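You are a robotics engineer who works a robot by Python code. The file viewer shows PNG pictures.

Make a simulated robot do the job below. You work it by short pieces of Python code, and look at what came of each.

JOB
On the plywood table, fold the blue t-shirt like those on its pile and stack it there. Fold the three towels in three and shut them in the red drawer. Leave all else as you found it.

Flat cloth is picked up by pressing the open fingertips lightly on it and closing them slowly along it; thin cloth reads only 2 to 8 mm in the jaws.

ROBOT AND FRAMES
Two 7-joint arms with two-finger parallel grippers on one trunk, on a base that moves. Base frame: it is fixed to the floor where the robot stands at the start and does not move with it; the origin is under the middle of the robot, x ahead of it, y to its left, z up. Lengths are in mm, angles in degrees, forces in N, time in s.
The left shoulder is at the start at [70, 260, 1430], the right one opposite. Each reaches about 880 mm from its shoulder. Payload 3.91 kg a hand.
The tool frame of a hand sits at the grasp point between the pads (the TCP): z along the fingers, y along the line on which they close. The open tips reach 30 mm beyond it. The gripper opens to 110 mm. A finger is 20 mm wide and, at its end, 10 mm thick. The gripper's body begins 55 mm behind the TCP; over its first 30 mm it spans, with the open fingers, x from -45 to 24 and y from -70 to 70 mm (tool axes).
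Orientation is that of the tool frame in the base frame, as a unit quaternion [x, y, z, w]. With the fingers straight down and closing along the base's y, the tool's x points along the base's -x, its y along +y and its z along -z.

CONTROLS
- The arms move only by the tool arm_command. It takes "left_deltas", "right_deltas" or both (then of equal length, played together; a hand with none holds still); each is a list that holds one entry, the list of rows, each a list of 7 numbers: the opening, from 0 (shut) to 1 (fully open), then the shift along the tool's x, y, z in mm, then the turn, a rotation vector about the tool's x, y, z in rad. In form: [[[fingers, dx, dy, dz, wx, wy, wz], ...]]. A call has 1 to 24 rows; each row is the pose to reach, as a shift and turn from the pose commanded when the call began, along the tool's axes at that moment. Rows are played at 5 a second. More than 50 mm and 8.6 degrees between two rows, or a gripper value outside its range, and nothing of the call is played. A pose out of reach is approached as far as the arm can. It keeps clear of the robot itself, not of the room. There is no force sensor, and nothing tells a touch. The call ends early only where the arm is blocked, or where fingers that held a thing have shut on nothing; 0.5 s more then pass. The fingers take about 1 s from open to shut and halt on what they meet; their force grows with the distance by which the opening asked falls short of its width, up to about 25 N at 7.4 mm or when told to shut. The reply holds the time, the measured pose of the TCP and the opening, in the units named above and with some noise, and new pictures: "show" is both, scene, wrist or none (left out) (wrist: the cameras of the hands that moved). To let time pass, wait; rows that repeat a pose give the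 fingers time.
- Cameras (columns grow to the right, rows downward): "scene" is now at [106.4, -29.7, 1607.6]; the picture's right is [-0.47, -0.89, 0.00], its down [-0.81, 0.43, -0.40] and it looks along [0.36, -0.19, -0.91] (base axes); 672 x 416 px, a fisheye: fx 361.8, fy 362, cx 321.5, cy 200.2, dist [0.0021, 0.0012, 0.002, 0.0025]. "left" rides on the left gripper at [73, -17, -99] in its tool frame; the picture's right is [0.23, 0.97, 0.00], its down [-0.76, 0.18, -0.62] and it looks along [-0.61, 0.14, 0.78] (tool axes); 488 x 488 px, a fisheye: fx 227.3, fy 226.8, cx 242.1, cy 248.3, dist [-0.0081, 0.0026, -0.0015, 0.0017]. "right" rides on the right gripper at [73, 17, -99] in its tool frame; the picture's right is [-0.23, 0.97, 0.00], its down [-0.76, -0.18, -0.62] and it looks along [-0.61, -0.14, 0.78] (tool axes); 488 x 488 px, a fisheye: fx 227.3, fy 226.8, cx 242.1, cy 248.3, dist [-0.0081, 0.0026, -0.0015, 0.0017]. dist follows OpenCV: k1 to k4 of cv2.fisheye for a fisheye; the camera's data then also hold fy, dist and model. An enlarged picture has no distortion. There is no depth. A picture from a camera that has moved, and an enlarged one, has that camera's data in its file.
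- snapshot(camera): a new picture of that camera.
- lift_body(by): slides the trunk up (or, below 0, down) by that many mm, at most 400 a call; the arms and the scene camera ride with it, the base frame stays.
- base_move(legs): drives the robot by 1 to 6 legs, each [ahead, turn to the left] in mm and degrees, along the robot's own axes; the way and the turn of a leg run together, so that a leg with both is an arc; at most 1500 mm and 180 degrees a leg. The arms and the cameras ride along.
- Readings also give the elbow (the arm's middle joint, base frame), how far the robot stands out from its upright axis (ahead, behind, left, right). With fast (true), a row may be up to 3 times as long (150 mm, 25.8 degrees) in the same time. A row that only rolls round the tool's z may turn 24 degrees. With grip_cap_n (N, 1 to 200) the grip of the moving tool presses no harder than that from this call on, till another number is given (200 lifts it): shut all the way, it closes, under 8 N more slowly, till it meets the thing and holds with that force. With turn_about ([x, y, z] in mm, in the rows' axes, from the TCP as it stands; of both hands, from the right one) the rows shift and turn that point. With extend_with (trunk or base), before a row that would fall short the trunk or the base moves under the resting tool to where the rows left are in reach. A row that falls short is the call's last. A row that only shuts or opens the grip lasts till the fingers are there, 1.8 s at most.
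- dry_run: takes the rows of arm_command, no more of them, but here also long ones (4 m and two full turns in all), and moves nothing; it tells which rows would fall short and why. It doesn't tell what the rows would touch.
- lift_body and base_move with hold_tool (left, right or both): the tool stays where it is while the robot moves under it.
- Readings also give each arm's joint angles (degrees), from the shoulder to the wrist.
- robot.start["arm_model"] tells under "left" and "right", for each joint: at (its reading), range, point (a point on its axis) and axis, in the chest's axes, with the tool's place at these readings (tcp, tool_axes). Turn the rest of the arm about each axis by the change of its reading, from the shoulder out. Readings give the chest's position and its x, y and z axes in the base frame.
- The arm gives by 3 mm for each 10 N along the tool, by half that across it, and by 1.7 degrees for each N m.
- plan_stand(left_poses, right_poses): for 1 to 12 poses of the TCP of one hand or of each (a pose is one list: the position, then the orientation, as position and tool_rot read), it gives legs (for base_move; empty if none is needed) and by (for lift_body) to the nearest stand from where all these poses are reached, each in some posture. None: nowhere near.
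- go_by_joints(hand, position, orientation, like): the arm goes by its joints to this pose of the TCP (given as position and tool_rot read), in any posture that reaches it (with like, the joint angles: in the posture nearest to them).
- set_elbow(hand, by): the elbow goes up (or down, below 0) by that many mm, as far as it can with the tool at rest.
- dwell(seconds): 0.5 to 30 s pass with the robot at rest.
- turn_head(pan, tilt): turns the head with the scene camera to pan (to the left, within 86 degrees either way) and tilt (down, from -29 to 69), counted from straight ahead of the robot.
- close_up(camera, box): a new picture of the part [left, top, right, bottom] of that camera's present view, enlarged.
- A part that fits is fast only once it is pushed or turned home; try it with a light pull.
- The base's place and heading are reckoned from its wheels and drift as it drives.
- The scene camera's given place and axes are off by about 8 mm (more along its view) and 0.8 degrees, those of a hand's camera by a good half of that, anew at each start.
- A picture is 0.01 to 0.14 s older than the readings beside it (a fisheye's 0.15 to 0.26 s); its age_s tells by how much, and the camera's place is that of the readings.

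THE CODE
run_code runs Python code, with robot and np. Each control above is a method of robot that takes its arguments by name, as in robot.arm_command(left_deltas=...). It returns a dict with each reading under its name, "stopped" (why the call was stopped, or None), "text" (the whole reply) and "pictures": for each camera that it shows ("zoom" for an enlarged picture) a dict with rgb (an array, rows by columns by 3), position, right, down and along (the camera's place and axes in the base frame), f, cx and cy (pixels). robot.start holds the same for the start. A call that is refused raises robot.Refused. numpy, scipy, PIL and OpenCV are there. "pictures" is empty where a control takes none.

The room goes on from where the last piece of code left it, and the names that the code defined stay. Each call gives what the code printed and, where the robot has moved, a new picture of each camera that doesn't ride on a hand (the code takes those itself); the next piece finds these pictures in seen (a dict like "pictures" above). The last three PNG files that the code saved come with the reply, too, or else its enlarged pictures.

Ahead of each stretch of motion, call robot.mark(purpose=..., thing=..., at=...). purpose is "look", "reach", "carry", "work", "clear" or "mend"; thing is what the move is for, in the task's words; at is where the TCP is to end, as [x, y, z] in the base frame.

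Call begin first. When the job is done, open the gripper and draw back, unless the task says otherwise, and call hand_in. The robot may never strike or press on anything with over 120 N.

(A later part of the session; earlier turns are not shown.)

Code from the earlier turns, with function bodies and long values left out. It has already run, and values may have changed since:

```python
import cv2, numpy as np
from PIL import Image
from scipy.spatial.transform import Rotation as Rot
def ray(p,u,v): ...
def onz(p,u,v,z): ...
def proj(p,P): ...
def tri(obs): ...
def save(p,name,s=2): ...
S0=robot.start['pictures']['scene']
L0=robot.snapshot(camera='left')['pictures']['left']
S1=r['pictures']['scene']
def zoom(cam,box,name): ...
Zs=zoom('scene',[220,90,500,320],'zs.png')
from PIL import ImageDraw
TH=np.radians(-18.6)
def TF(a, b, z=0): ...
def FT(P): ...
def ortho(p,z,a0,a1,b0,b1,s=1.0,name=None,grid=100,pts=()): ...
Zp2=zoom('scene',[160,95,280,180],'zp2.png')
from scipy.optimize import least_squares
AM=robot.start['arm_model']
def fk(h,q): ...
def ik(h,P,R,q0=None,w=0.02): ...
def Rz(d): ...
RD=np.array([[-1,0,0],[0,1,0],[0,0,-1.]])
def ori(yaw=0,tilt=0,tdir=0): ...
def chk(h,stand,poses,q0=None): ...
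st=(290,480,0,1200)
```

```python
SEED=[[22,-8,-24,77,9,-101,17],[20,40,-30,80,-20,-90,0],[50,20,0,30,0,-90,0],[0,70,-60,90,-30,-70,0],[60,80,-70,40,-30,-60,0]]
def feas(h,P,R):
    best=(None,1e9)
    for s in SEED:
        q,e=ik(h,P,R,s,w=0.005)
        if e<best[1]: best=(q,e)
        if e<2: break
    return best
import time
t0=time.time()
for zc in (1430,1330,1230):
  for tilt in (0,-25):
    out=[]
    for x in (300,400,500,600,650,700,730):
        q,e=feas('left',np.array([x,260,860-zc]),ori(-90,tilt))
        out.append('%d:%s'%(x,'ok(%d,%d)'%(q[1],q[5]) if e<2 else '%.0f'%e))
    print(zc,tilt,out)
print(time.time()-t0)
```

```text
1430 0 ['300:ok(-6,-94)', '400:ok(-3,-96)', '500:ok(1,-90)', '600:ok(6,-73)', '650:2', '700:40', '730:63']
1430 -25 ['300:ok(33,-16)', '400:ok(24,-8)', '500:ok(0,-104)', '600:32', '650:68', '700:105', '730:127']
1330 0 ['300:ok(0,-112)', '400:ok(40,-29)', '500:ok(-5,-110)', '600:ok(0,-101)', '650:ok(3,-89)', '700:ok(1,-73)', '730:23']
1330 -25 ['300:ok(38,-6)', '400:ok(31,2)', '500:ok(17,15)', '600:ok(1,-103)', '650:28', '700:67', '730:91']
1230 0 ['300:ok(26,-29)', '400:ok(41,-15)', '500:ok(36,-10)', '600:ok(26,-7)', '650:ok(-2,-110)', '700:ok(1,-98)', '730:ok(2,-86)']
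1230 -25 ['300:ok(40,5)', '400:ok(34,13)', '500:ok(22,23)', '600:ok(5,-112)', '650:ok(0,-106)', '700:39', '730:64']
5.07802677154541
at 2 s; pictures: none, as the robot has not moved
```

```python
ST={'r':robot.start}
CMD={}; GR={'left':1.0,'right':1.0}
def RT(): return Rz(np.degrees(TH))
ORG=np.zeros(3)
def TF(a,b=None,z=0):
    P=np.array([a,b,z],float) if b is not None else np.asarray(a,float)
    return RT()@P+ORG
def FT(P): return RT().T@(np.asarray(P,float)-ORG)
def meas(h,r=None):
    r=r or ST['r']; return np.array(r[h+'_position'],float), Rot.from_quat(r[h+'_tool_rot']).as_matrix()
def sync(r=None,hs=('left','right')):
    if r is not None: ST['r']=r
    for h in hs: CMD[h]=meas(h)
def cur(h):
    P,R=CMD[h]; return FT(P),RT().T@R
def rep(r=None):
    r=r or ST['r']
    for h in ('left','right'):
        P,R=meas(h,r); print(h,'T',FT(P),'dev',FT(P)-FT(CMD[h][0]),'angdev %.1f'%np.degrees(Rot.from_matrix(R.T@CMD[h][1]).magnitude()),'w',r[h+'_width'],'q',np.round(r[h+'_joint angles']).astype(int).tolist())
    x,y,hd=r['robot x, y, heading']; print('t',r['t'],'base T',FT([x,y,0])[:2],'hd %.1f'%(hd-np.degrees(TH)),'chest z',r['chest position'][2],'stopped',r['stopped'])
def plan(left=None,right=None,step=40,ang=7.5,start=None):
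    """waypoints (P_table,R_table or None,grip or None[,min rows]); synchronised; returns absolute rows in base frame"""
    W={h:w for h,w in (('left',left),('right',right)) if w}
    n=len(next(iter(W.values()))); prev={h:(cur(h)+(GR[h],)) for h in W}; rows={h:[] for h in W}
    for i in range(n):
        k=1; nx={}
        for h in W:
            w=W[h][i]; P=prev[h][0] if w[0] is None else np.array(w[0],float); R=prev[h][1] if w[1] is None else w[1]; g=prev[h][2] if w[2] is None else w[2]
            nx[h]=(P,R,g)
            k=max(k,int(np.ceil(np.linalg.norm(P-prev[h][0])/step-1e-6)),int(np.ceil(np.degrees(Rot.from_matrix(prev[h][1].T@R).magnitude())/ang-1e-6)),w[3] if len(w)>3 else 1)
        for h in W:
            rv=Rot.from_matrix(prev[h][1].T@nx[h][1]).as_rotvec()
            for j in range(1,k+1):
                s=j/k; rows[h].append((TF(prev[h][0]*(1-s)+nx[h][0]*s),RT()@prev[h][1]@Rot.from_rotvec(rv*s).as_matrix(),prev[h][2]*(1-s)+nx[h][2]*s))
        prev=nx
    return rows
def rel(h,rows):
    P0,R0=CMD[h]
    return [[[float(np.clip(g,0,1))]+[float(v) for v in R0.T@(P-P0)]+[float(v) for v in Rot.from_matrix(R0.T@R).as_rotvec()] for P,R,g in rows]]
def play(rows,show=None,**kw):
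    n=len(next(iter(rows.values()))); nc=int(np.ceil(n/24)); sz=int(np.ceil(n/nc))
    for c in range(0,n,sz):
        a={h+'_deltas':rel(h,rows[h][c:c+sz]) for h in rows}
        if show and c+sz>=n: a['show']=show
        r=robot.arm_command(**a,**kw); ST['r']=r
        bad=r['stopped'] is not None
        for h in rows:
            P,R,g=rows[h][c:c+sz][-1]; CMD[h]=(P,R); GR[h]=g
            if np.linalg.norm(meas(h)[0]-P)>15: bad=True
        if bad:
            print('!!! STOP',r['text']); rep(); sync(hs=list(rows)); return r
    rep(); return r
def go(left=None,right=None,step=40,ang=7.5,show=None,**kw): return play(plan(left,right,step,ang),show,**kw)
def dry(left=None,right=None,step=400,ang=60):
    rows=plan(left,right,step,ang)
    r=robot.dry_run(**{h+'_deltas':rel(h,rows[h]) for h in rows}); print(r['text']); return r
def snap(c): return robot.snapshot(camera=c)['pictures'][c]
sync(robot.start)
def RB(P,R):  # robot-frame pose -> table frame, at the present base pose
    x,y,hd=ST['r']['robot x, y, heading']
    return FT(Rz(hd)@np.array(P,float)+[x,y,0]), RT().T@Rz(hd)@R
PL,RL=RB((440,290,960),ori(-90,20)); PR,RR=RB((330,-235,960),ori(75,30))
dry([(PL,RL,0.55)],[(PR,RR,0.55)],step=100,ang=30)
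```

```text
left hand would fall short: row 1, 2, 3, 4 (row 1: the arm would meet the robot's body; short by 16.0 mm and 6.0 degrees; another posture of the arm reaches the last pose; with extend_with the robot looks for a place from which the rows are in reach)
at 2 s; pictures: scene
```

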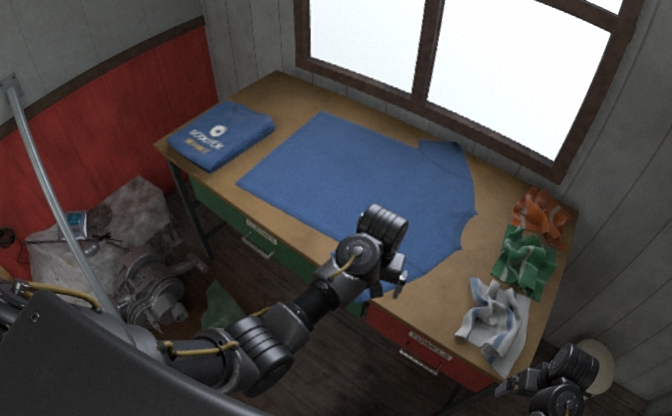

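```python
for mid in [((540,180,945),ori(-30,10)),((520,200,940),ori(-40,5)),((560,150,945),ori(-20,10))]:
    Pm,Rm=RB(*mid)
    print(mid[0]); dry([(Pm,Rm,0.8),(PL,RL,0.55)],step=45,ang=8)
print(feas('left',np.array([440,290,960-1430]),ori(-90,20)))
```

```text
(540, 180, 945)
every row is in reach
(520, 200, 940)
left hand would fall short: row 5, 6, 7, 8, 9, 10, 11, 12, 13 (row 5: the arm would meet the robot's body; short by 23.0 mm and 7.0 degrees; another posture of the arm reaches the last pose; with extend_with the robot looks for a place from which the rows are in reach)
(560, 150, 945)
every row is in reach
(array([ -0.8,  -9.5,  20.2, 115.2, -27. , -92.7, -85.2]), np.float64(0.002392859120533248))
at 2 s; pictures: scene
```

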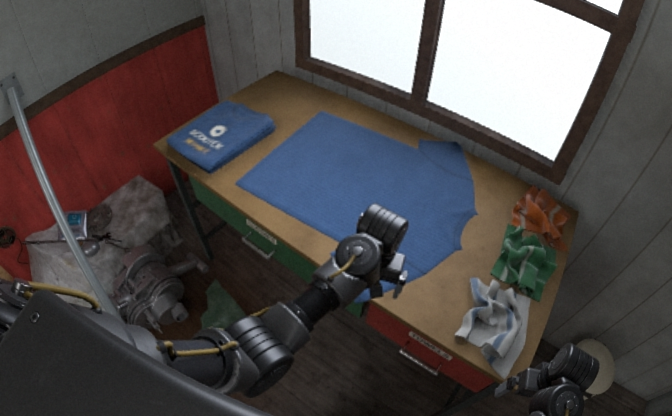

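```python
Pm,Rm=RB((550,170,948),ori(-30,10)); Pn,Rn=RB((350,-310,925),ori(25,10))
r=dry([(Pm,Rm,0.8),(PL,RL,0.55)],[(Pn,Rn,0.8),(PR,RR,0.55)],step=45,ang=8)
if 'every row' in r['text']:
    robot.mark(purpose='reach',thing='blue t-shirt',at=TF(560,780,960).tolist())
    go([(Pm,Rm,0.8),(PL,RL,0.55)],[(Pn,Rn,0.8),(PR,RR,0.55)],step=45,ang=8)
    def legs_to(a,b,hd,back=False):
        x,y,h0=ST['r']['robot x, y, heading']; p=FT([x,y,0]); h0-=np.degrees(TH)
        d=np.array([a-p[0],b-p[1]]); L=float(np.linalg.norm(d)); dr=np.degrees(np.arctan2(d[1],d[0]))
        if back: dr+=180; L=-L
        w=lambda t:float((t+180)%360-180)
        return [l for l in ([0,w(dr-h0)],[L,0],[0,w(hd-dr)]) if abs(l[0])>3 or abs(l[1])>0.7]
    lg=legs_to(120,490,0); print(lg)
    r=robot.base_move(legs=lg); sync(r); rep(); print(r['text'])
```

```text
every row is in reach
left T [322.4 415.1 959.4] dev [-0.  -0.5 -0.6] angdev 0.3 w 60.7 q [0, -11, 24, 115, -34, -93, -82]
right T [ 385.8 -117.5  959.6] dev [-0.8 -0.6 -0.4] angdev 0.1 w 61.0 q [20, 46, -67, 131, -54, -81, 52]
t 4.8 base T [-1.4 -0.2] hd 18.7 chest z 1429.3 stopped None
[[0, 57.38681856433212], [504.97765645209176, 0], [0, -76.08681856433212]]
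left T [567.4 772.6 959.9] dev [0. 0. 0.] angdev 0.0 w 60.7 q [-2, -9, 19, 116, -22, -92, -89]
right T [459.2 246.9 960. ] dev [0. 0. 0.] angdev 0.0 w 61.0 q [21, 46, -67, 131, -54, -81, 52]
t 14.5 base T [128.5 480.4] hd 0.0 chest z 1429.3 stopped None
t: 14.5
left_position: [784.2, 551.3, 959.9]
left_tool_rot: [0.799, 0.575, 0.102, 0.142]
left_width: 60.7
left_joint angles: [-1.7, -8.9, 18.6, 115.9, -21.6, -92.5, -89.1]
left_elbow: [427.0, 586.0, 1053.0]
right_position: [514.0, 87.5, 960.0]
right_tool_rot: [-0.458, 0.85, -0.189, 0.179]
right_width: 61.0
right_joint angles: [20.8, 46.1, -67.2, 131.0, -53.7, -80.9, 52.5]
right_elbow: [287.0, -131.0, 1169.0]
trunk travel left (down, up): [-939.0, 1.0]
robot x, y, heading: [275.0, 414.3, -18.6]
stands out: [490.0, 280.0, 390.0, 590.0]
chest position: [276.9, 413.7, 1429.3]
chest axes: [[0.9486, -0.3165, -0.0003], [0.3165, 0.9486, -0.0002], [0.0003, 0.0001, 1.0]]
head pan, tilt: [20.1, 48.1]
at 15 s; pictures: scene
```

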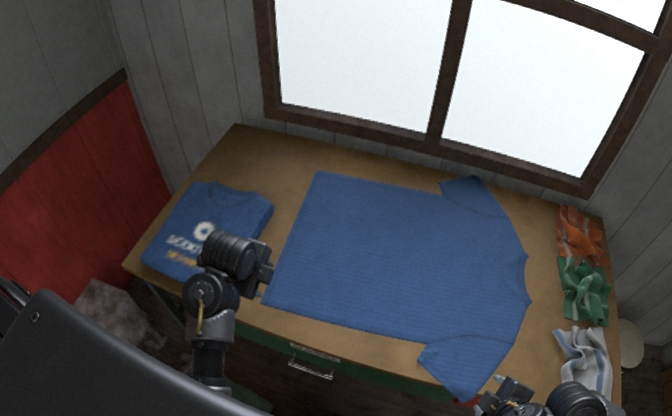

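```python
S2=ST['r']['pictures']['scene']
robot.mark(purpose='look',thing='blue t-shirt',at=list(ST['r']['left_position']))
r=robot.turn_head(pan=0,tilt=55); ST['r']=r
S3=r['pictures']['scene']
L3=snap('left'); R3=snap('right')
def ortho(p,z,a0,a1,b0,b1,s=1.0,name=None,grid=100,pts=(),gain=1.0):
    W=int((b1-b0)*s); H=int((a1-a0)*s)
    bb=b1-(np.arange(W)+.5)/s; aa=a1-(np.arange(H)+.5)/s
    A,B=np.meshgrid(aa,bb,indexing='ij')
    P=np.stack([A,B,np.full_like(A,z)],-1)@RT().T+ORG
    uv=proj(p,P).astype(np.float32)
    im=cv2.remap(p['rgb'],uv[...,0],uv[...,1],cv2.INTER_CUBIC)
    if gain!=1: im=np.clip(im*float(gain),0,255).astype(np.uint8)
    if name:
        I=Image.fromarray(im); d=ImageDraw.Draw(I,'RGBA')
        if grid:
            for a in range(int(np.ceil(a0/grid))*grid,int(a1)+1,grid):
                y=(a1-a)*s; d.line([(0,y),(W,y)],fill=(255,255,0,60)); d.text((2,y+1),str(a),fill=(255,255,0,255))
            for b in range(int(np.ceil(b0/grid))*grid,int(b1)+1,grid):
                x=(b1-b)*s; d.line([(x,0),(x,H)],fill=(255,255,0,60)); d.text((x+2,2),str(b),fill=(255,255,0,255))
        for q in pts:
            x=(b1-q[1])*s; y=(a1-q[0])*s; d.ellipse([x-3,y-3,x+3,y+3],outline=(255,0,0,255))
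        I.save(name)
    return im
ortho(S3,825,400,1300,-300,1300,0.9,'o3.png',gain=1.3)
save(L3,'l3.png'); save(R3,'r3.png')
```

```text
at 16 s; pictures: scene, o3.png, l3.png, r3.png
```

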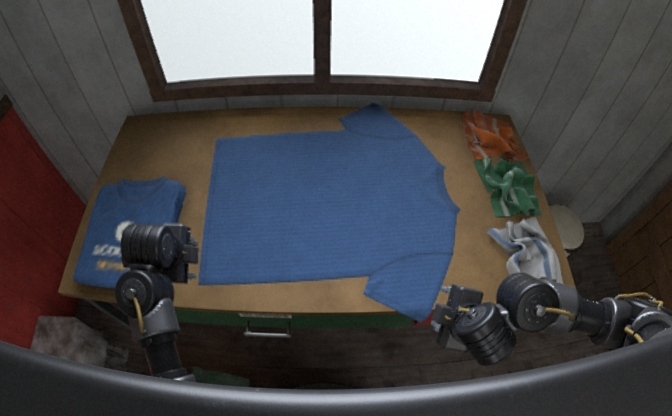

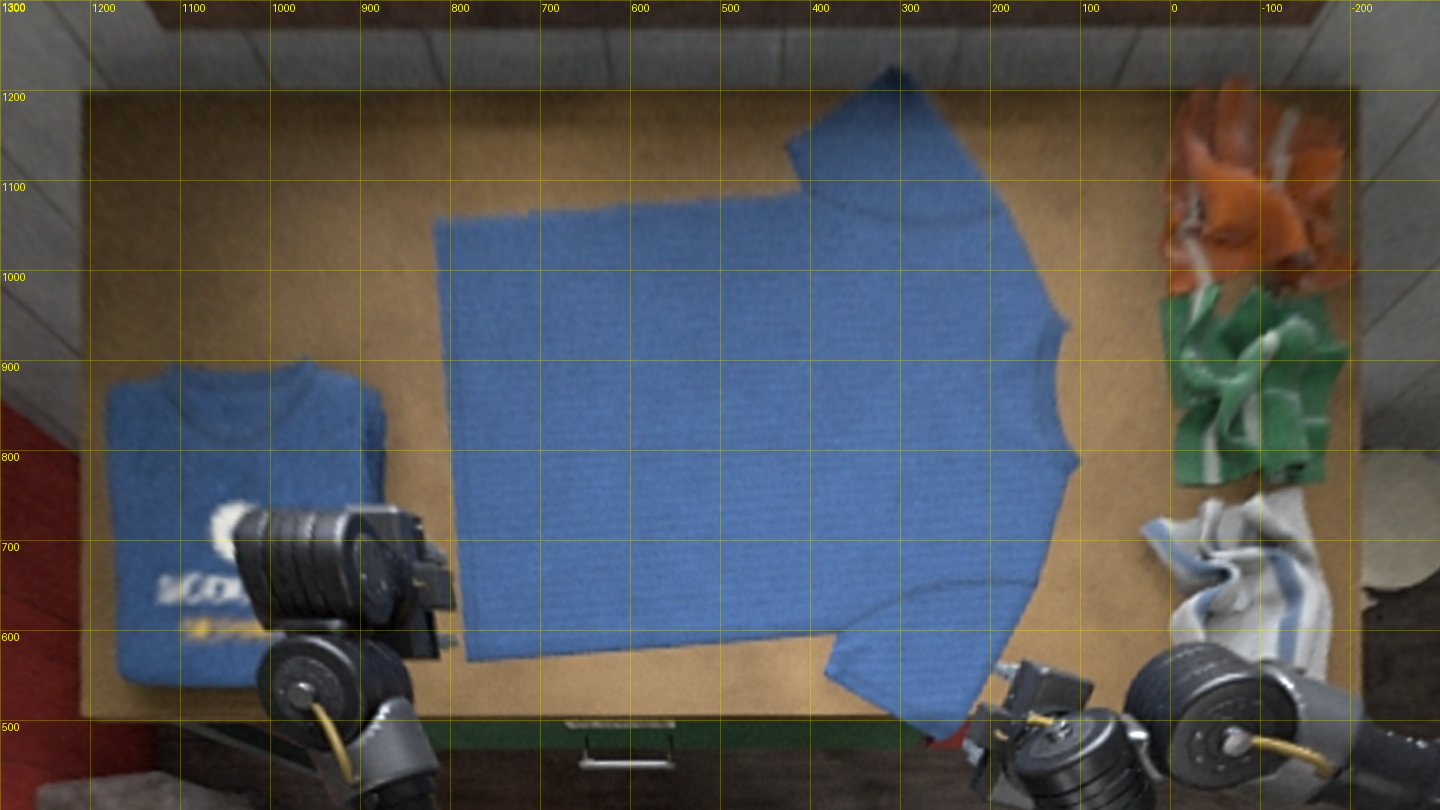

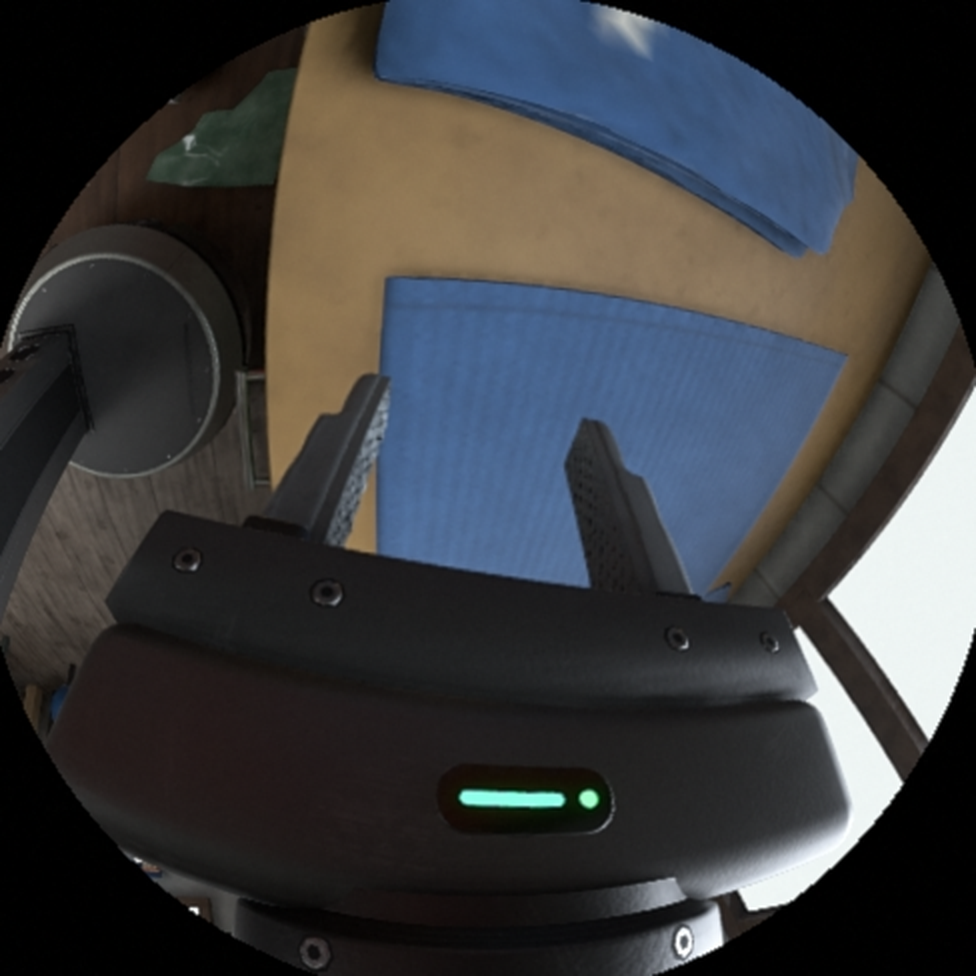

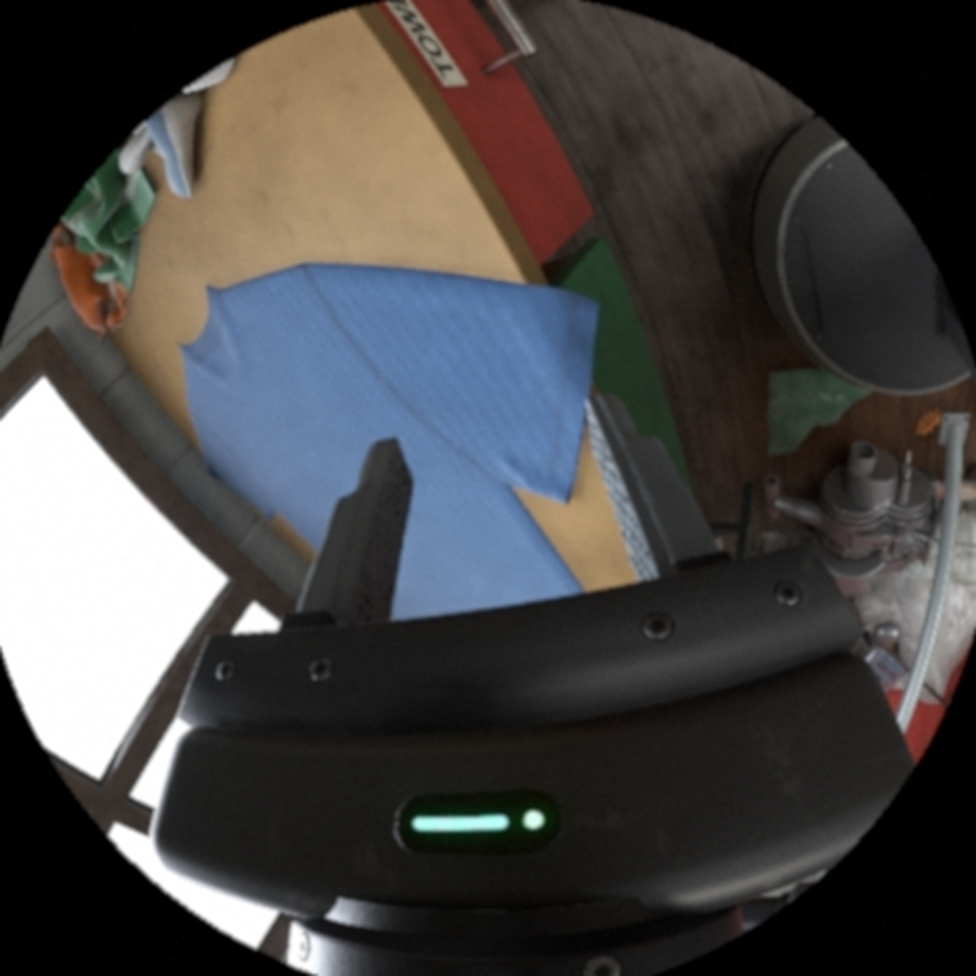

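```python
def triT(obs):
    X,e=tri(obs); return FT(X),np.round(e,1)
Za=zoom('scene',[170,240,270,340],'za.png')
Zb=zoom('scene',[350,240,470,340],'zb.png')
Zcol=zoom('left',[0,110,140,340],'zcol.png')
for z in (200,250,300):
    print(z,[FT(onz(L3,u/2,v/2,z)) for u,v in [(78,325),(92,428),(218,375),(110,255)]],[FT(onz(R3,u/2,v/2,z)) for u,v in [(781,260),(935,265),(948,335)]])
```

```text
200 [array([ 65.6, 579.2, 200. ]), array([ 50.8, 348. , 200. ]), array([361.3, 449.8, 200. ]), array([150. , 706.5, 200. ])] [array([368.5, 459.9, 200. ]), array([ 70.5, 489. , 200. ]), array([ 43.1, 626. , 200. ])]
250 [array([ 92.2, 595. , 250. ]), array([ 78.3, 377.5, 250. ]), array([370.5, 473.2, 250. ]), array([171.6, 714.8, 250. ])] [array([369.2, 442.9, 250. ]), array([ 89.2, 470.4, 250. ]), array([ 63.5, 599. , 250. ])]
300 [array([118.8, 610.8, 300. ]), array([105.8, 407. , 300. ]), array([379.6, 496.7, 300. ]), array([193.3, 723.1, 300. ])] [array([369.9, 426. , 300. ]), array([107.9, 451.7, 300. ]), array([ 83.8, 572.1, 300. ])]
at 16 s; pictures: za.png, zb.png, zcol.png
```

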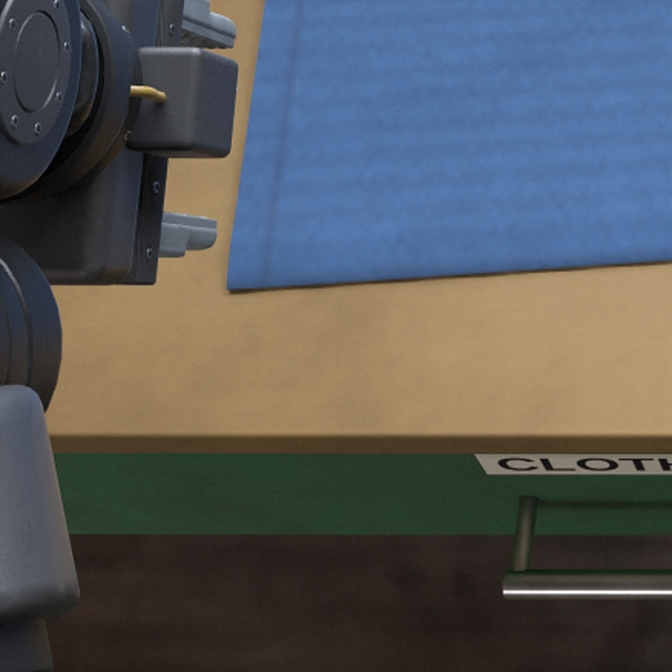

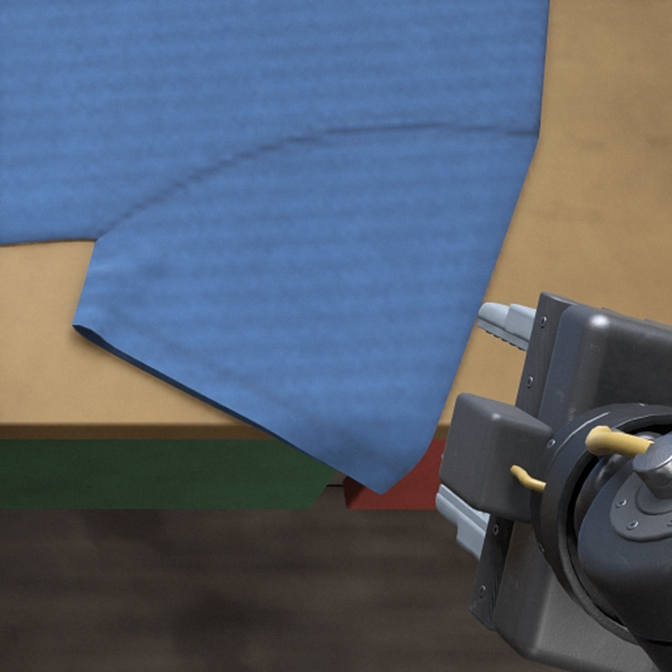

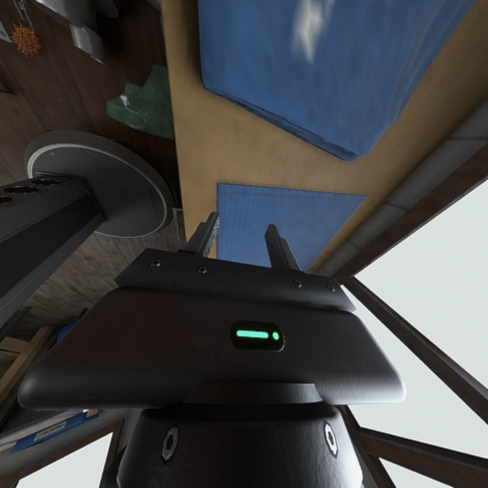

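```python
print('hem near',triT([(L3,386/2-.25,277/2-.25),(Za,228,290)]), triT([(L3,386/2-.25,277/2-.25),(Zs,45,290)]),triT([(Za,228,290),(Zs,45,290)]))
print('hem far',triT([(L3,848/2,355/2),(S3,216,139)]),triT([(Zs,235,127),(S3,216,139)]))
print('slv low',triT([(R3,568/2,503/2),(Zb,74,325)]))
print('slv top',triT([(R3,600/2,302/2),(Zb,383,493)]))
print('shoulder',triT([(R3,305/2,264/2),(Zb,538,133)]),triT([(Zs,467,491),(Zb,538,133)]))
print('armpit',triT([(R3,513/2,487/2),(Zb,96,239)]))
for z in (820,825,830,835):
    print(z,'edge L',[FT(onz(L3,u/2,v/2,z))[:2] for u,v in [(308,25),(272,250),(266,400)]],'R',[FT(onz(R3,u/2,v/2,z))[:2] for u,v in [(360,15),(470,190),(520,275)]],'S',[FT(onz(Za,u,v,z))[:2] for u,v in [(60,435),(660,434)]])
```

```text
hem near (array([567.5, 789. , 798.6]), array([4.2, 4.2])) (array([565.7, 790.9, 806.2]), array([3.8, 3.8])) (array([564.6, 781.7, 816.3]), array([0.5, 0.5]))
hem far (array([1067.4,  828.8,  813.8]), array([5.7, 5.7])) (array([1057.6,  821.3,  817.9]), array([0.7, 0.7]))
slv low (array([542. , 385. , 838.3]), array([3., 3.]))
slv top (array([471.1, 252.7, 825.7]), array([3., 3.]))
shoulder (array([641.2, 155. , 833.6]), array([5.7, 5.7])) (array([646.9, 146.1, 823.9]), array([2., 2.]))
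armpit (array([585.3, 371.7, 834.6]), array([3., 3.]))
820 edge L [array([500.3, 918.5]), array([501.9, 806.5]), array([501.1, 724.3])] R [array([505. ,  57.9]), array([507.6, 176. ]), array([506.2, 228.9])] S [array([505.2, 833.1]), array([506.2, 600.7])]
825 edge L [array([500.7, 917. ]), array([502.2, 807.4]), array([501.4, 727. ])] R [array([502. ,  60.8]), array([504.5, 176.1]), array([503.1, 227.7])] S [array([503.6, 830.9]), array([504.7, 599.9])]
830 edge L [array([501. , 915.4]), array([502.5, 808.3]), array([501.7, 729.7])] R [array([499. ,  63.7]), array([501.5, 176.2]), array([500.1, 226.5])] S [array([502.1, 828.7]), array([503.1, 599.2])]
835 edge L [array([501.4, 913.8]), array([502.8, 809.2]), array([502.1, 732.4])] R [array([496. ,  66.7]), array([498.4, 176.3]), array([497. , 225.4])] S [array([500.5, 826.5]), array([501.6, 598.4])]
at 16 s; pictures: none, as the robot has not moved
```

```python
gl=48/110
wl=[((591,760,872),ori(-86),gl)]; wr=[((526,292,872),ori(62),gl)]
r=dry(wl,wr,step=30,ang=7)
if 'every row' in r['text']:
    robot.mark(purpose='reach',thing='blue t-shirt',at=TF(591,760,852).tolist())
    go(wl,wr,step=30,ang=7)
    L4=snap('left'); R4=snap('right'); save(L4,'l4.png'); save(R4,'r4.png')
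```

```text
every row is in reach
left T [591.2 759.6 872.5] dev [ 0.2 -0.4  0.5] angdev 0.3 w 47.8 q [8, -1, 8, 88, -18, -96, -76]
right T [526.2 292.2 871.9] dev [ 0.2  0.2 -0.1] angdev 0.1 w 47.0 q [2, -9, 10, 95, -59, -101, -13]
t 19.4 base T [128.5 480.4] hd 0.1 chest z 1429.4 stopped None
at 19 s; pictures: scene, l4.png, r4.png
```

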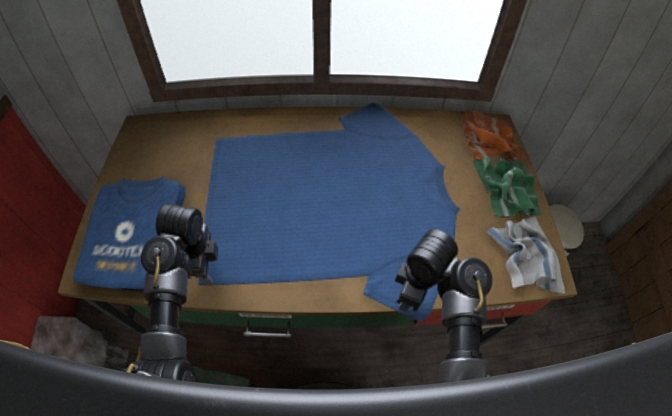

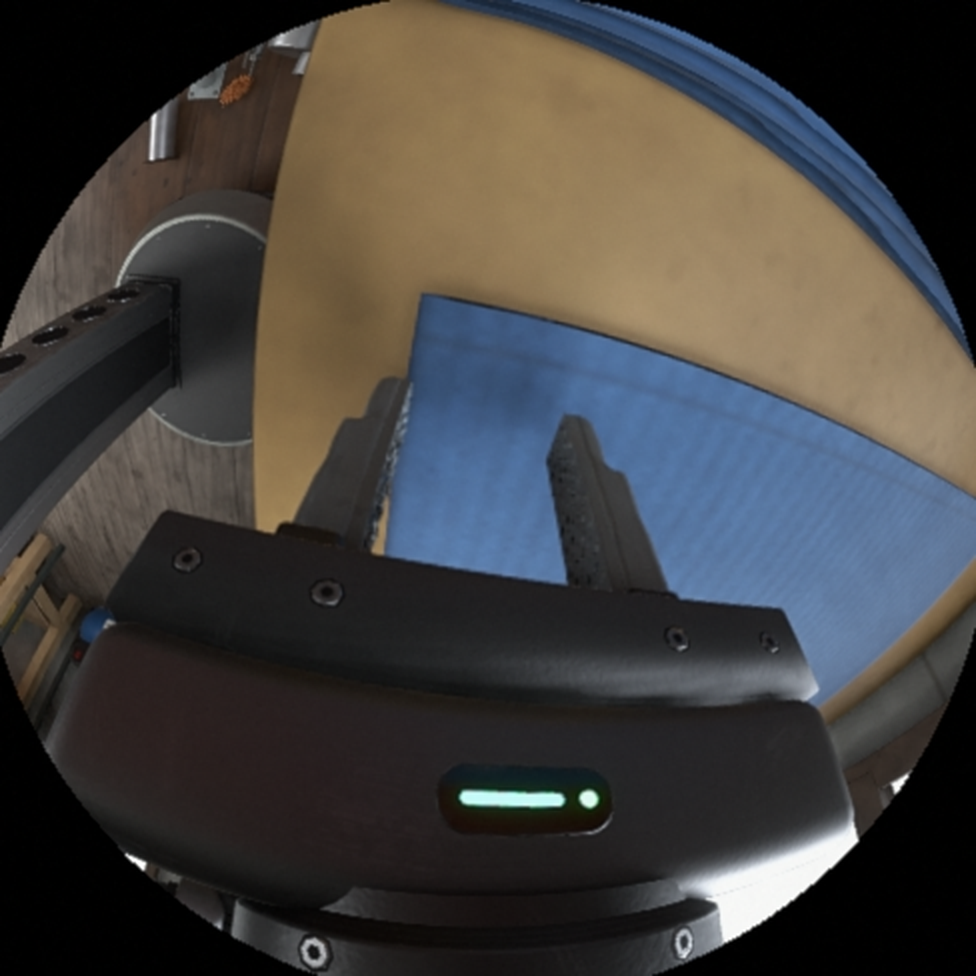

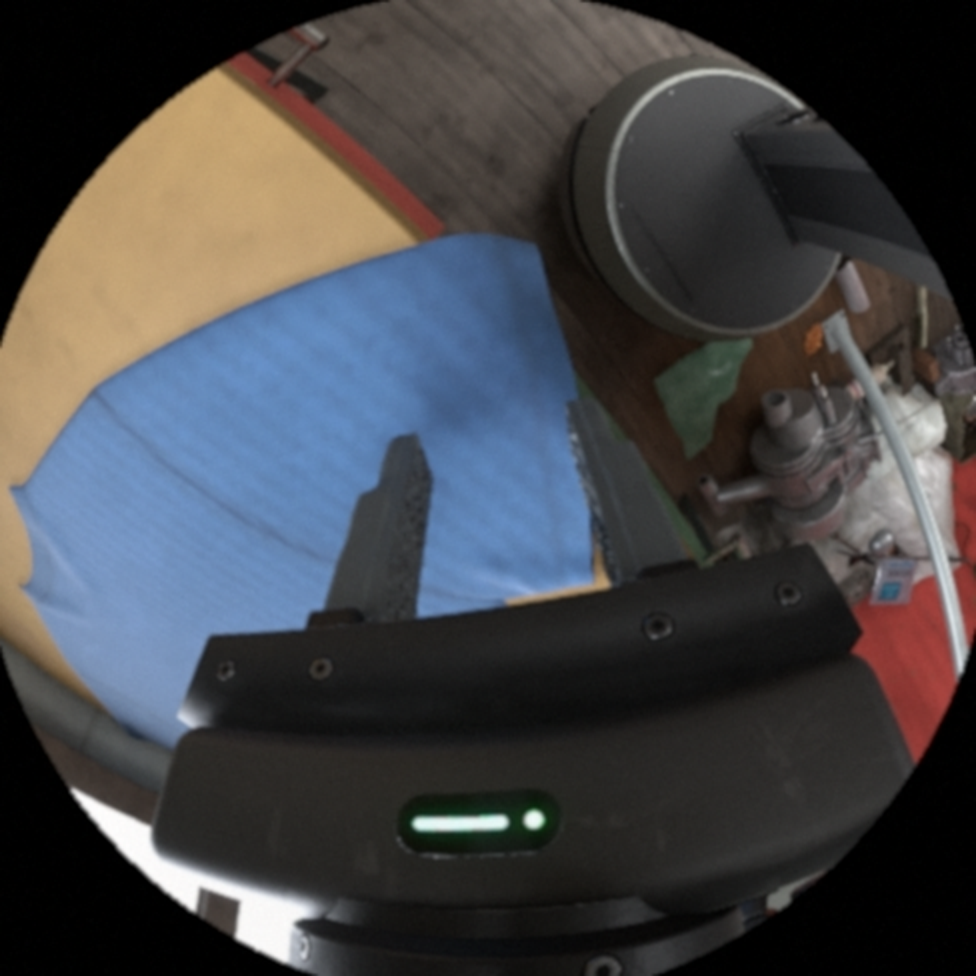

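```python
print('hem',triT([(L3,386/2-.25,277/2-.25),(L4,422/2-.25,293/2-.25)]),[FT(onz(L4,211,146.3,z)) for z in (810,820,830)])
print('slv low',triT([(R3,568/2,503/2),(R4,593/2,582/2)]),'shoulder',triT([(R3,305/2,264/2),(R4,97/2,386/2)]),'top',triT([(R3,600/2,302/2),(R4,538/2,246/2)]))
ortho(R4,826,440,660,140,420,3,'or4.png',grid=20)
ortho(L4,822,480,700,660,900,3,'ol4.png',grid=20)
def dz(h): return FT(meas(h)[0])[2]-cur(h)[0][2]
def touch(hs,zfirst,zmin,stepz=3,thr=1.2):
    act=list(hs); z={h:zfirst[h] if isinstance(zfirst,dict) else zfirst for h in hs}
    while act:
        w={h:[(np.r_[cur(h)[0][:2],z[h]],None,None)] for h in act}
        rows=plan(step=12,**w); 
        a={h+'_deltas':rel(h,rows[h]) for h in rows}
        r=robot.arm_command(**a); ST['r']=r
        for h in list(act):
            CMD[h]=rows[h][-1][:2]; d=dz(h); print(h,z[h],'lag %.1f'%d,r['stopped'])
            if d>thr or z[h]-stepz<zmin or r['stopped']: act.remove(h)
            z[h]-=stepz
```

```text
hem (array([559.1, 795. , 822.1]), array([0.9, 0.9])) [array([558.6, 791. , 810. ]), array([559.2, 793.6, 820. ]), array([559.8, 796.1, 830. ])]
slv low (array([546.6, 395.2, 828.6]), array([0.1, 0.1])) shoulder (array([644. , 159.6, 825.8]), array([1.2, 1.2])) top (array([476.2, 260.9, 806.1]), array([0.8, 0.8]))
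at 19 s; pictures: or4.png, ol4.png
```

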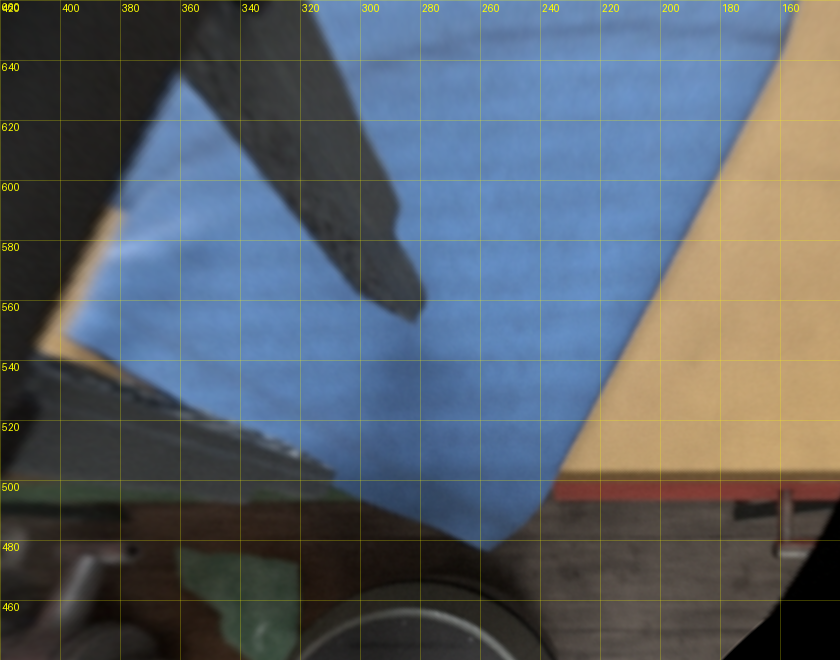

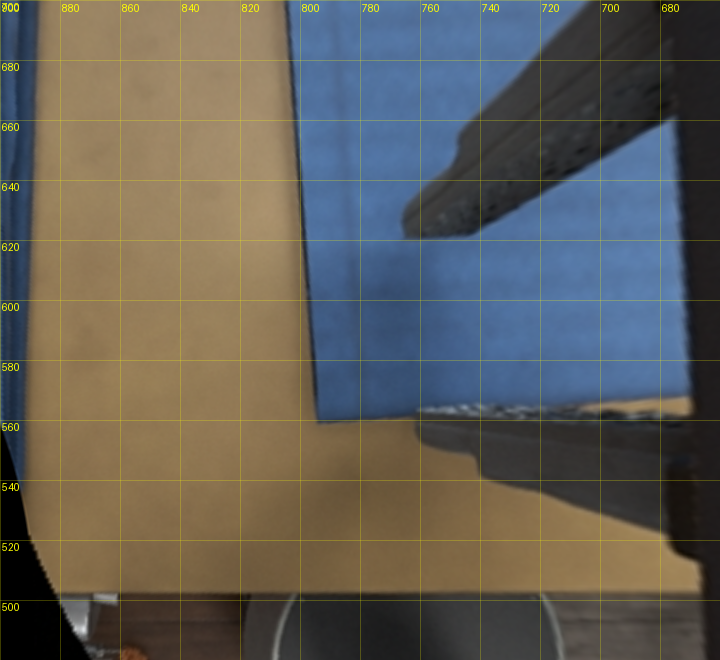

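```python
def touch(tg,zmin,stepz=3,thr=1.3):
    act=list(tg); P={h:np.array(tg[h],float) for h in tg}
    while act:
        w={h:[(P[h].copy(),None,None)] for h in act}
        rows=plan(step=12,**w)
        r=robot.arm_command(**{h+'_deltas':rel(h,rows[h]) for h in rows}); ST['r']=r
        for h in list(act):
            CMD[h]=rows[h][-1][:2]; d=dz(h); print(h,P[h][2],'lag %.1f'%d,r['stopped'])
            if d>thr or P[h][2]-stepz<zmin or r['stopped']: act.remove(h)
            P[h][2]-=stepz
touch({'left':(589,764,854),'right':(532,298,854)},838)
rep()
```

```text
left 854.0 lag 0.4 None
right 854.0 lag -0.2 None
left 851.0 lag 1.3 None
right 851.0 lag 1.8 None
left T [589.  763.7 852.3] dev [-0.  -0.3  1.3] angdev 0.5 w 47.8 q [8, 0, 8, 85, -18, -92, -76]
right T [531.6 298.2 852.8] dev [-0.4  0.2  1.8] angdev 0.1 w 47.0 q [3, -4, 4, 90, -58, -95, -8]
t 21.0 base T [128.5 480.4] hd 0.1 chest z 1429.6 stopped None
at 21 s; pictures: scene
```

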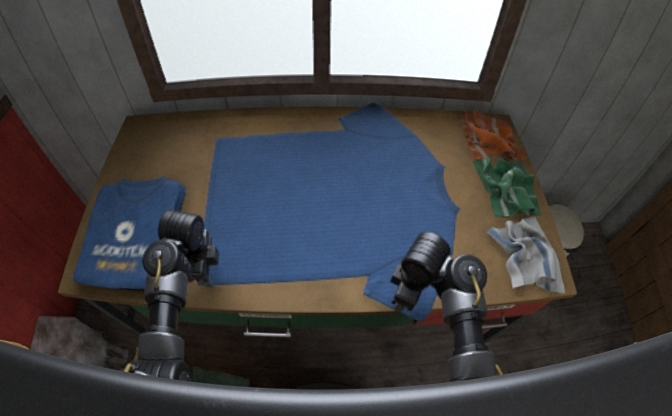

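```python
robot.mark(purpose='reach',thing='blue t-shirt',at=TF(589,764,851).tolist())
go([((589,764,850),None,0.38,1),(None,None,0.0,8),(None,None,0.0,1)],[((532,298,850.5),None,0.38,1),(None,None,0.0,8),(None,None,0.0,1)])
def wr(name='w.png',box=(130,110,370,330)):
    a=robot.close_up(camera='left',box=list(box))['pictures']['zoom']['rgb']; b=robot.close_up(camera='right',box=list(box))['pictures']['zoom']['rgb']
    Image.fromarray(np.hstack([a,b])).save(name)
wr()
```

```text
left T [589.2 763.7 852.2] dev [ 0.2 -0.3  2.2] angdev 0.2 w 5.5 q [8, 0, 8, 85, -18, -92, -76]
right T [532.2 298.4 852.9] dev [0.2 0.4 2.4] angdev 0.2 w 5.5 q [3, -4, 4, 90, -58, -95, -8]
t 29.4 base T [128.5 480.4] hd 0.1 chest z 1429.4 stopped None
at 29 s; pictures: scene, w.png
```

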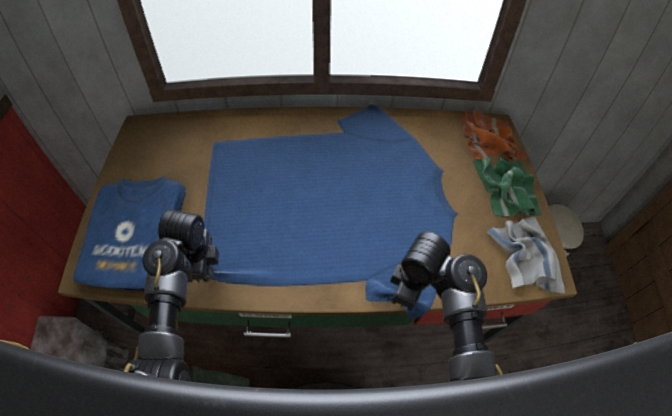

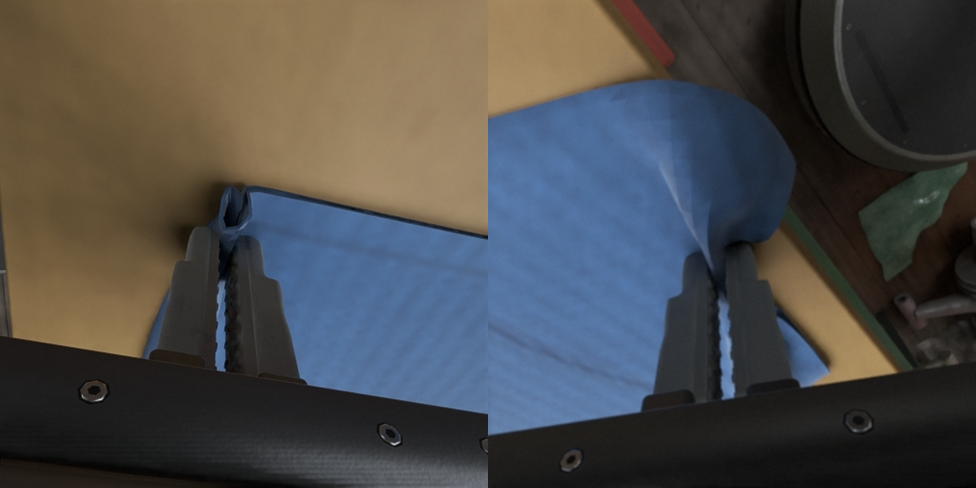

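```python
wl=[((575,764,872),ori(-86,5),0),((462,764,880),ori(-90,25),0)]
wr_=[((515,299,872),ori(62,5),0),((375,304,885),ori(58,25),0)]
r=dry(wl,wr_,step=25,ang=7)
if 'every row' in r['text']:
    robot.mark(purpose='work',thing='blue t-shirt',at=TF(462,764,880).tolist())
    r=go(wl,wr_,step=22,ang=7)
    S5=snap('scene'); ortho(S5,824,300,1250,0,1000,1.0,'o5.png',gain=1.3); wr()
```

```text
every row is in reach
left T [461.8 763.4 880.7] dev [-0.2 -0.6  0.7] angdev 0.3 w 5.3 q [-24, 3, 5, 116, -14, -66, -78]
right T [374.3 303.6 885. ] dev [-0.7 -0.4  0. ] angdev 0.5 w 5.3 q [47, 29, -130, 122, -10, -86, 76]
t 33.2 base T [128.5 480.5] hd 0.1 chest z 1429.1 stopped None
at 34 s; pictures: scene, o5.png, w.png
```

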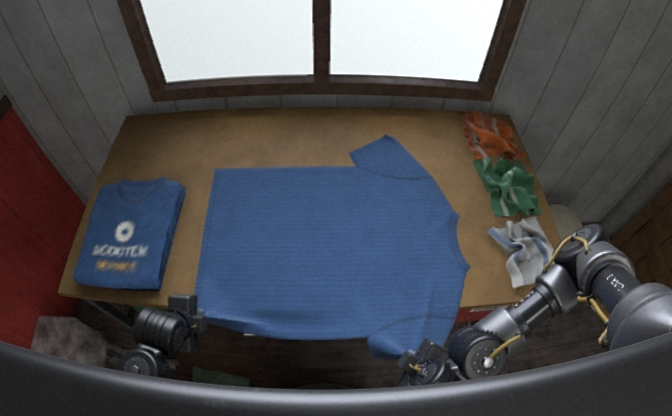

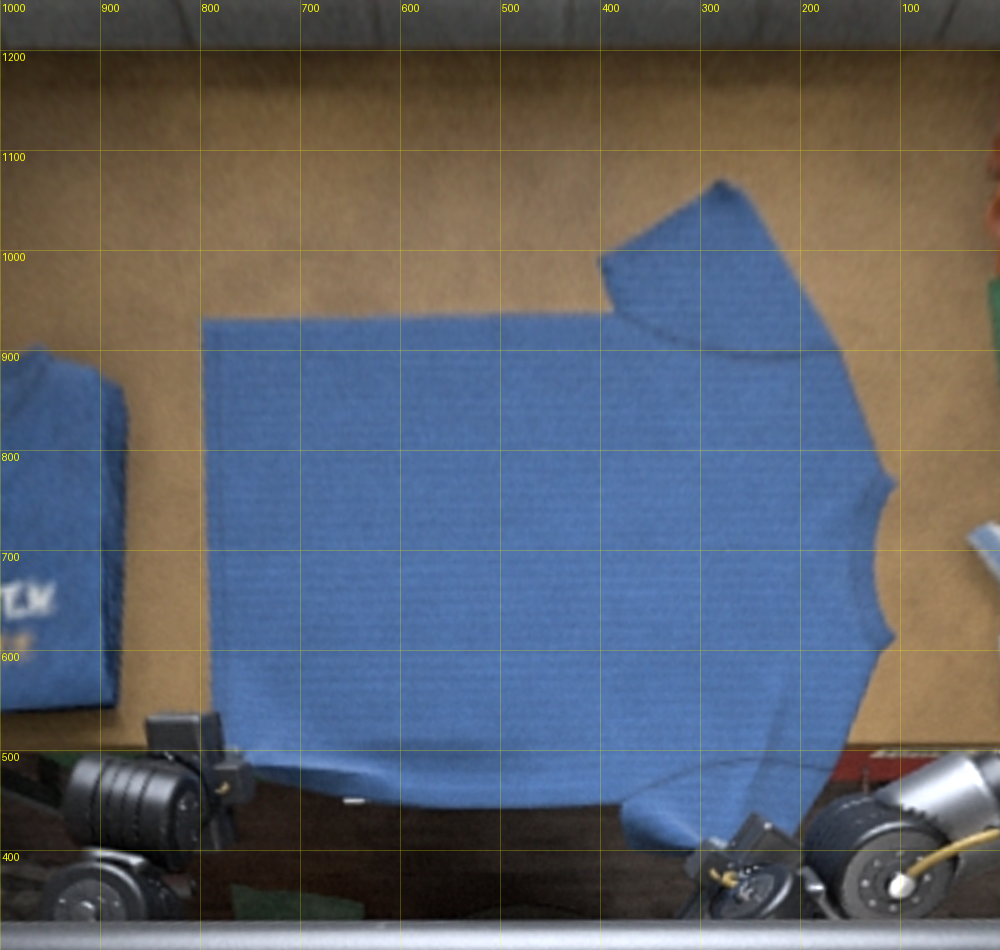

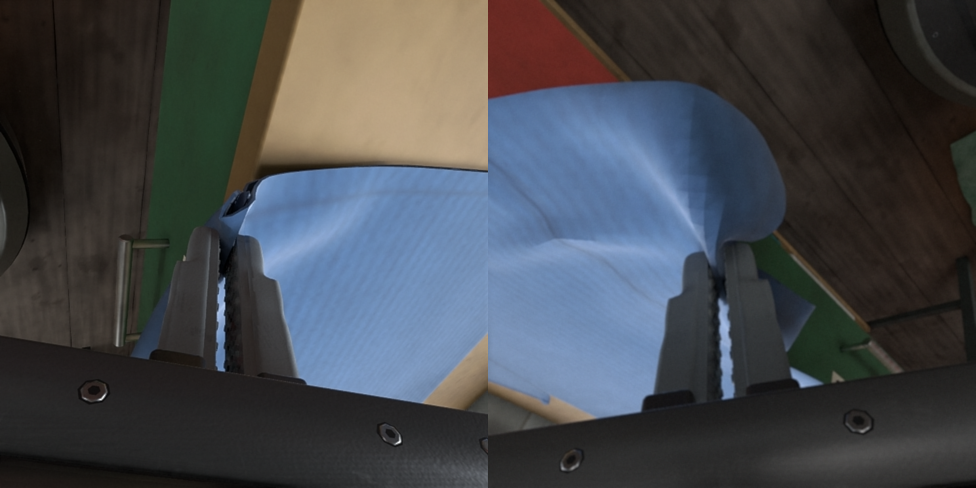

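```python
ZT=821.5
def tip(P,R,g=None,n=1): return (np.array(P,float)-30*R[:,2],R,g,n)
def arcL(th,f,r,b,yaw,tilt): return tip((f+r*np.cos(np.radians(th)),b,826+r*np.sin(np.radians(th))),ori(yaw,tilt),0)
wl=[arcL(140,560,90,764,-90,25),arcL(115,568,98,764,-90,20),arcL(90,572,100,764,-90,10),arcL(65,572,98,764,-90,-3),arcL(45,566,88,764,-90,-15),tip((626,764,862),ori(-90,-25),0),tip((620,764,843),ori(-90,-30),0)]
wr_=[arcL(145,556,170,304,60,28),arcL(118,562,175,304,70,25),arcL(90,565,176,304,85,15),arcL(62,565,175,304,98,3),arcL(40,560,168,304,108,-8),tip((702,304,880),ori(115,-15),0),tip((705,304,845),ori(118,-20),0)]
r=dry(wl,wr_,step=45,ang=8.4)
print(len(plan(wl,wr_,45,8.4)['left']))
```

```text
left hand would fall short: row 15 (row 15: joint 3 at its end (1 is at the shoulder); short by 10.0 mm and 3.0 degrees; another posture of the arm reaches the last pose; with extend_with the robot looks for a place from which the rows are in reach)
right hand would fall short: row 15 (row 15: the arm is stretched; short by 5.0 mm and 1.0 degrees; the last pose is in reach with the trunk moved by -150.0 mm; with extend_with the robot looks for a place from which the rows are in reach)
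15
at 34 s; pictures: scene
```

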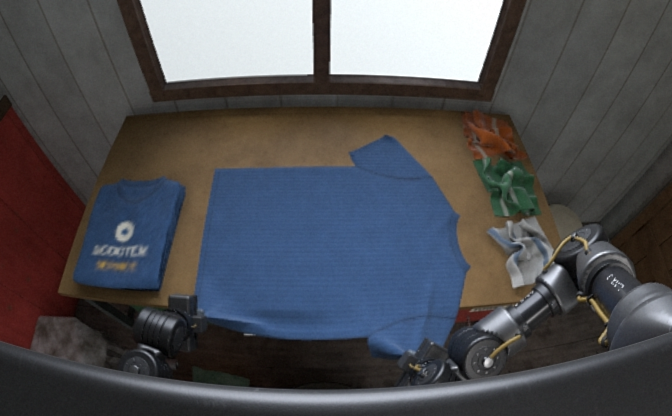

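```python
wl=[arcL(140,560,90,764,-90,25),arcL(115,568,98,764,-90,20),arcL(90,572,100,764,-90,10),arcL(65,572,98,764,-90,-3),arcL(45,566,88,764,-90,-12),tip((626,764,862),ori(-90,-20),0),tip((620,764,843),ori(-90,-24),0)]
wr_=[arcL(145,556,170,304,60,28),arcL(118,562,175,304,70,25),arcL(90,565,176,304,85,15),arcL(62,565,175,304,98,3),arcL(40,560,168,304,108,-6),tip((702,304,880),ori(115,-12),0),tip((705,304,845),ori(118,-14),0)]
r=dry(wl,wr_,step=35,ang=8)
if 'every row' in r['text']:
    r=go(wl[:5],wr_[:5],step=28,ang=6)
    S5=snap('scene'); Z=zoom('scene',[170,130,480,370],'z.png'); save(snap('left'),'l.png',1.5); save(snap('right'),'r.png',1.5)
```

```text
every row is in reach
left T [634.6 763.5 917.8] dev [ 0.2 -0.5  0.2] angdev 0.3 w 5.0 q [67, 27, -100, 65, -73, -3, 39]
right T [692.4 302.8 963. ] dev [ 0.6 -1.2 -0.8] angdev 0.1 w 5.3 q [28, -5, -7, 74, 0, -109, -99]
t 41.4 base T [128.5 480.4] hd 0.1 chest z 1429.1 stopped None
at 42 s; pictures: scene, z.png, l.png, r.png
```

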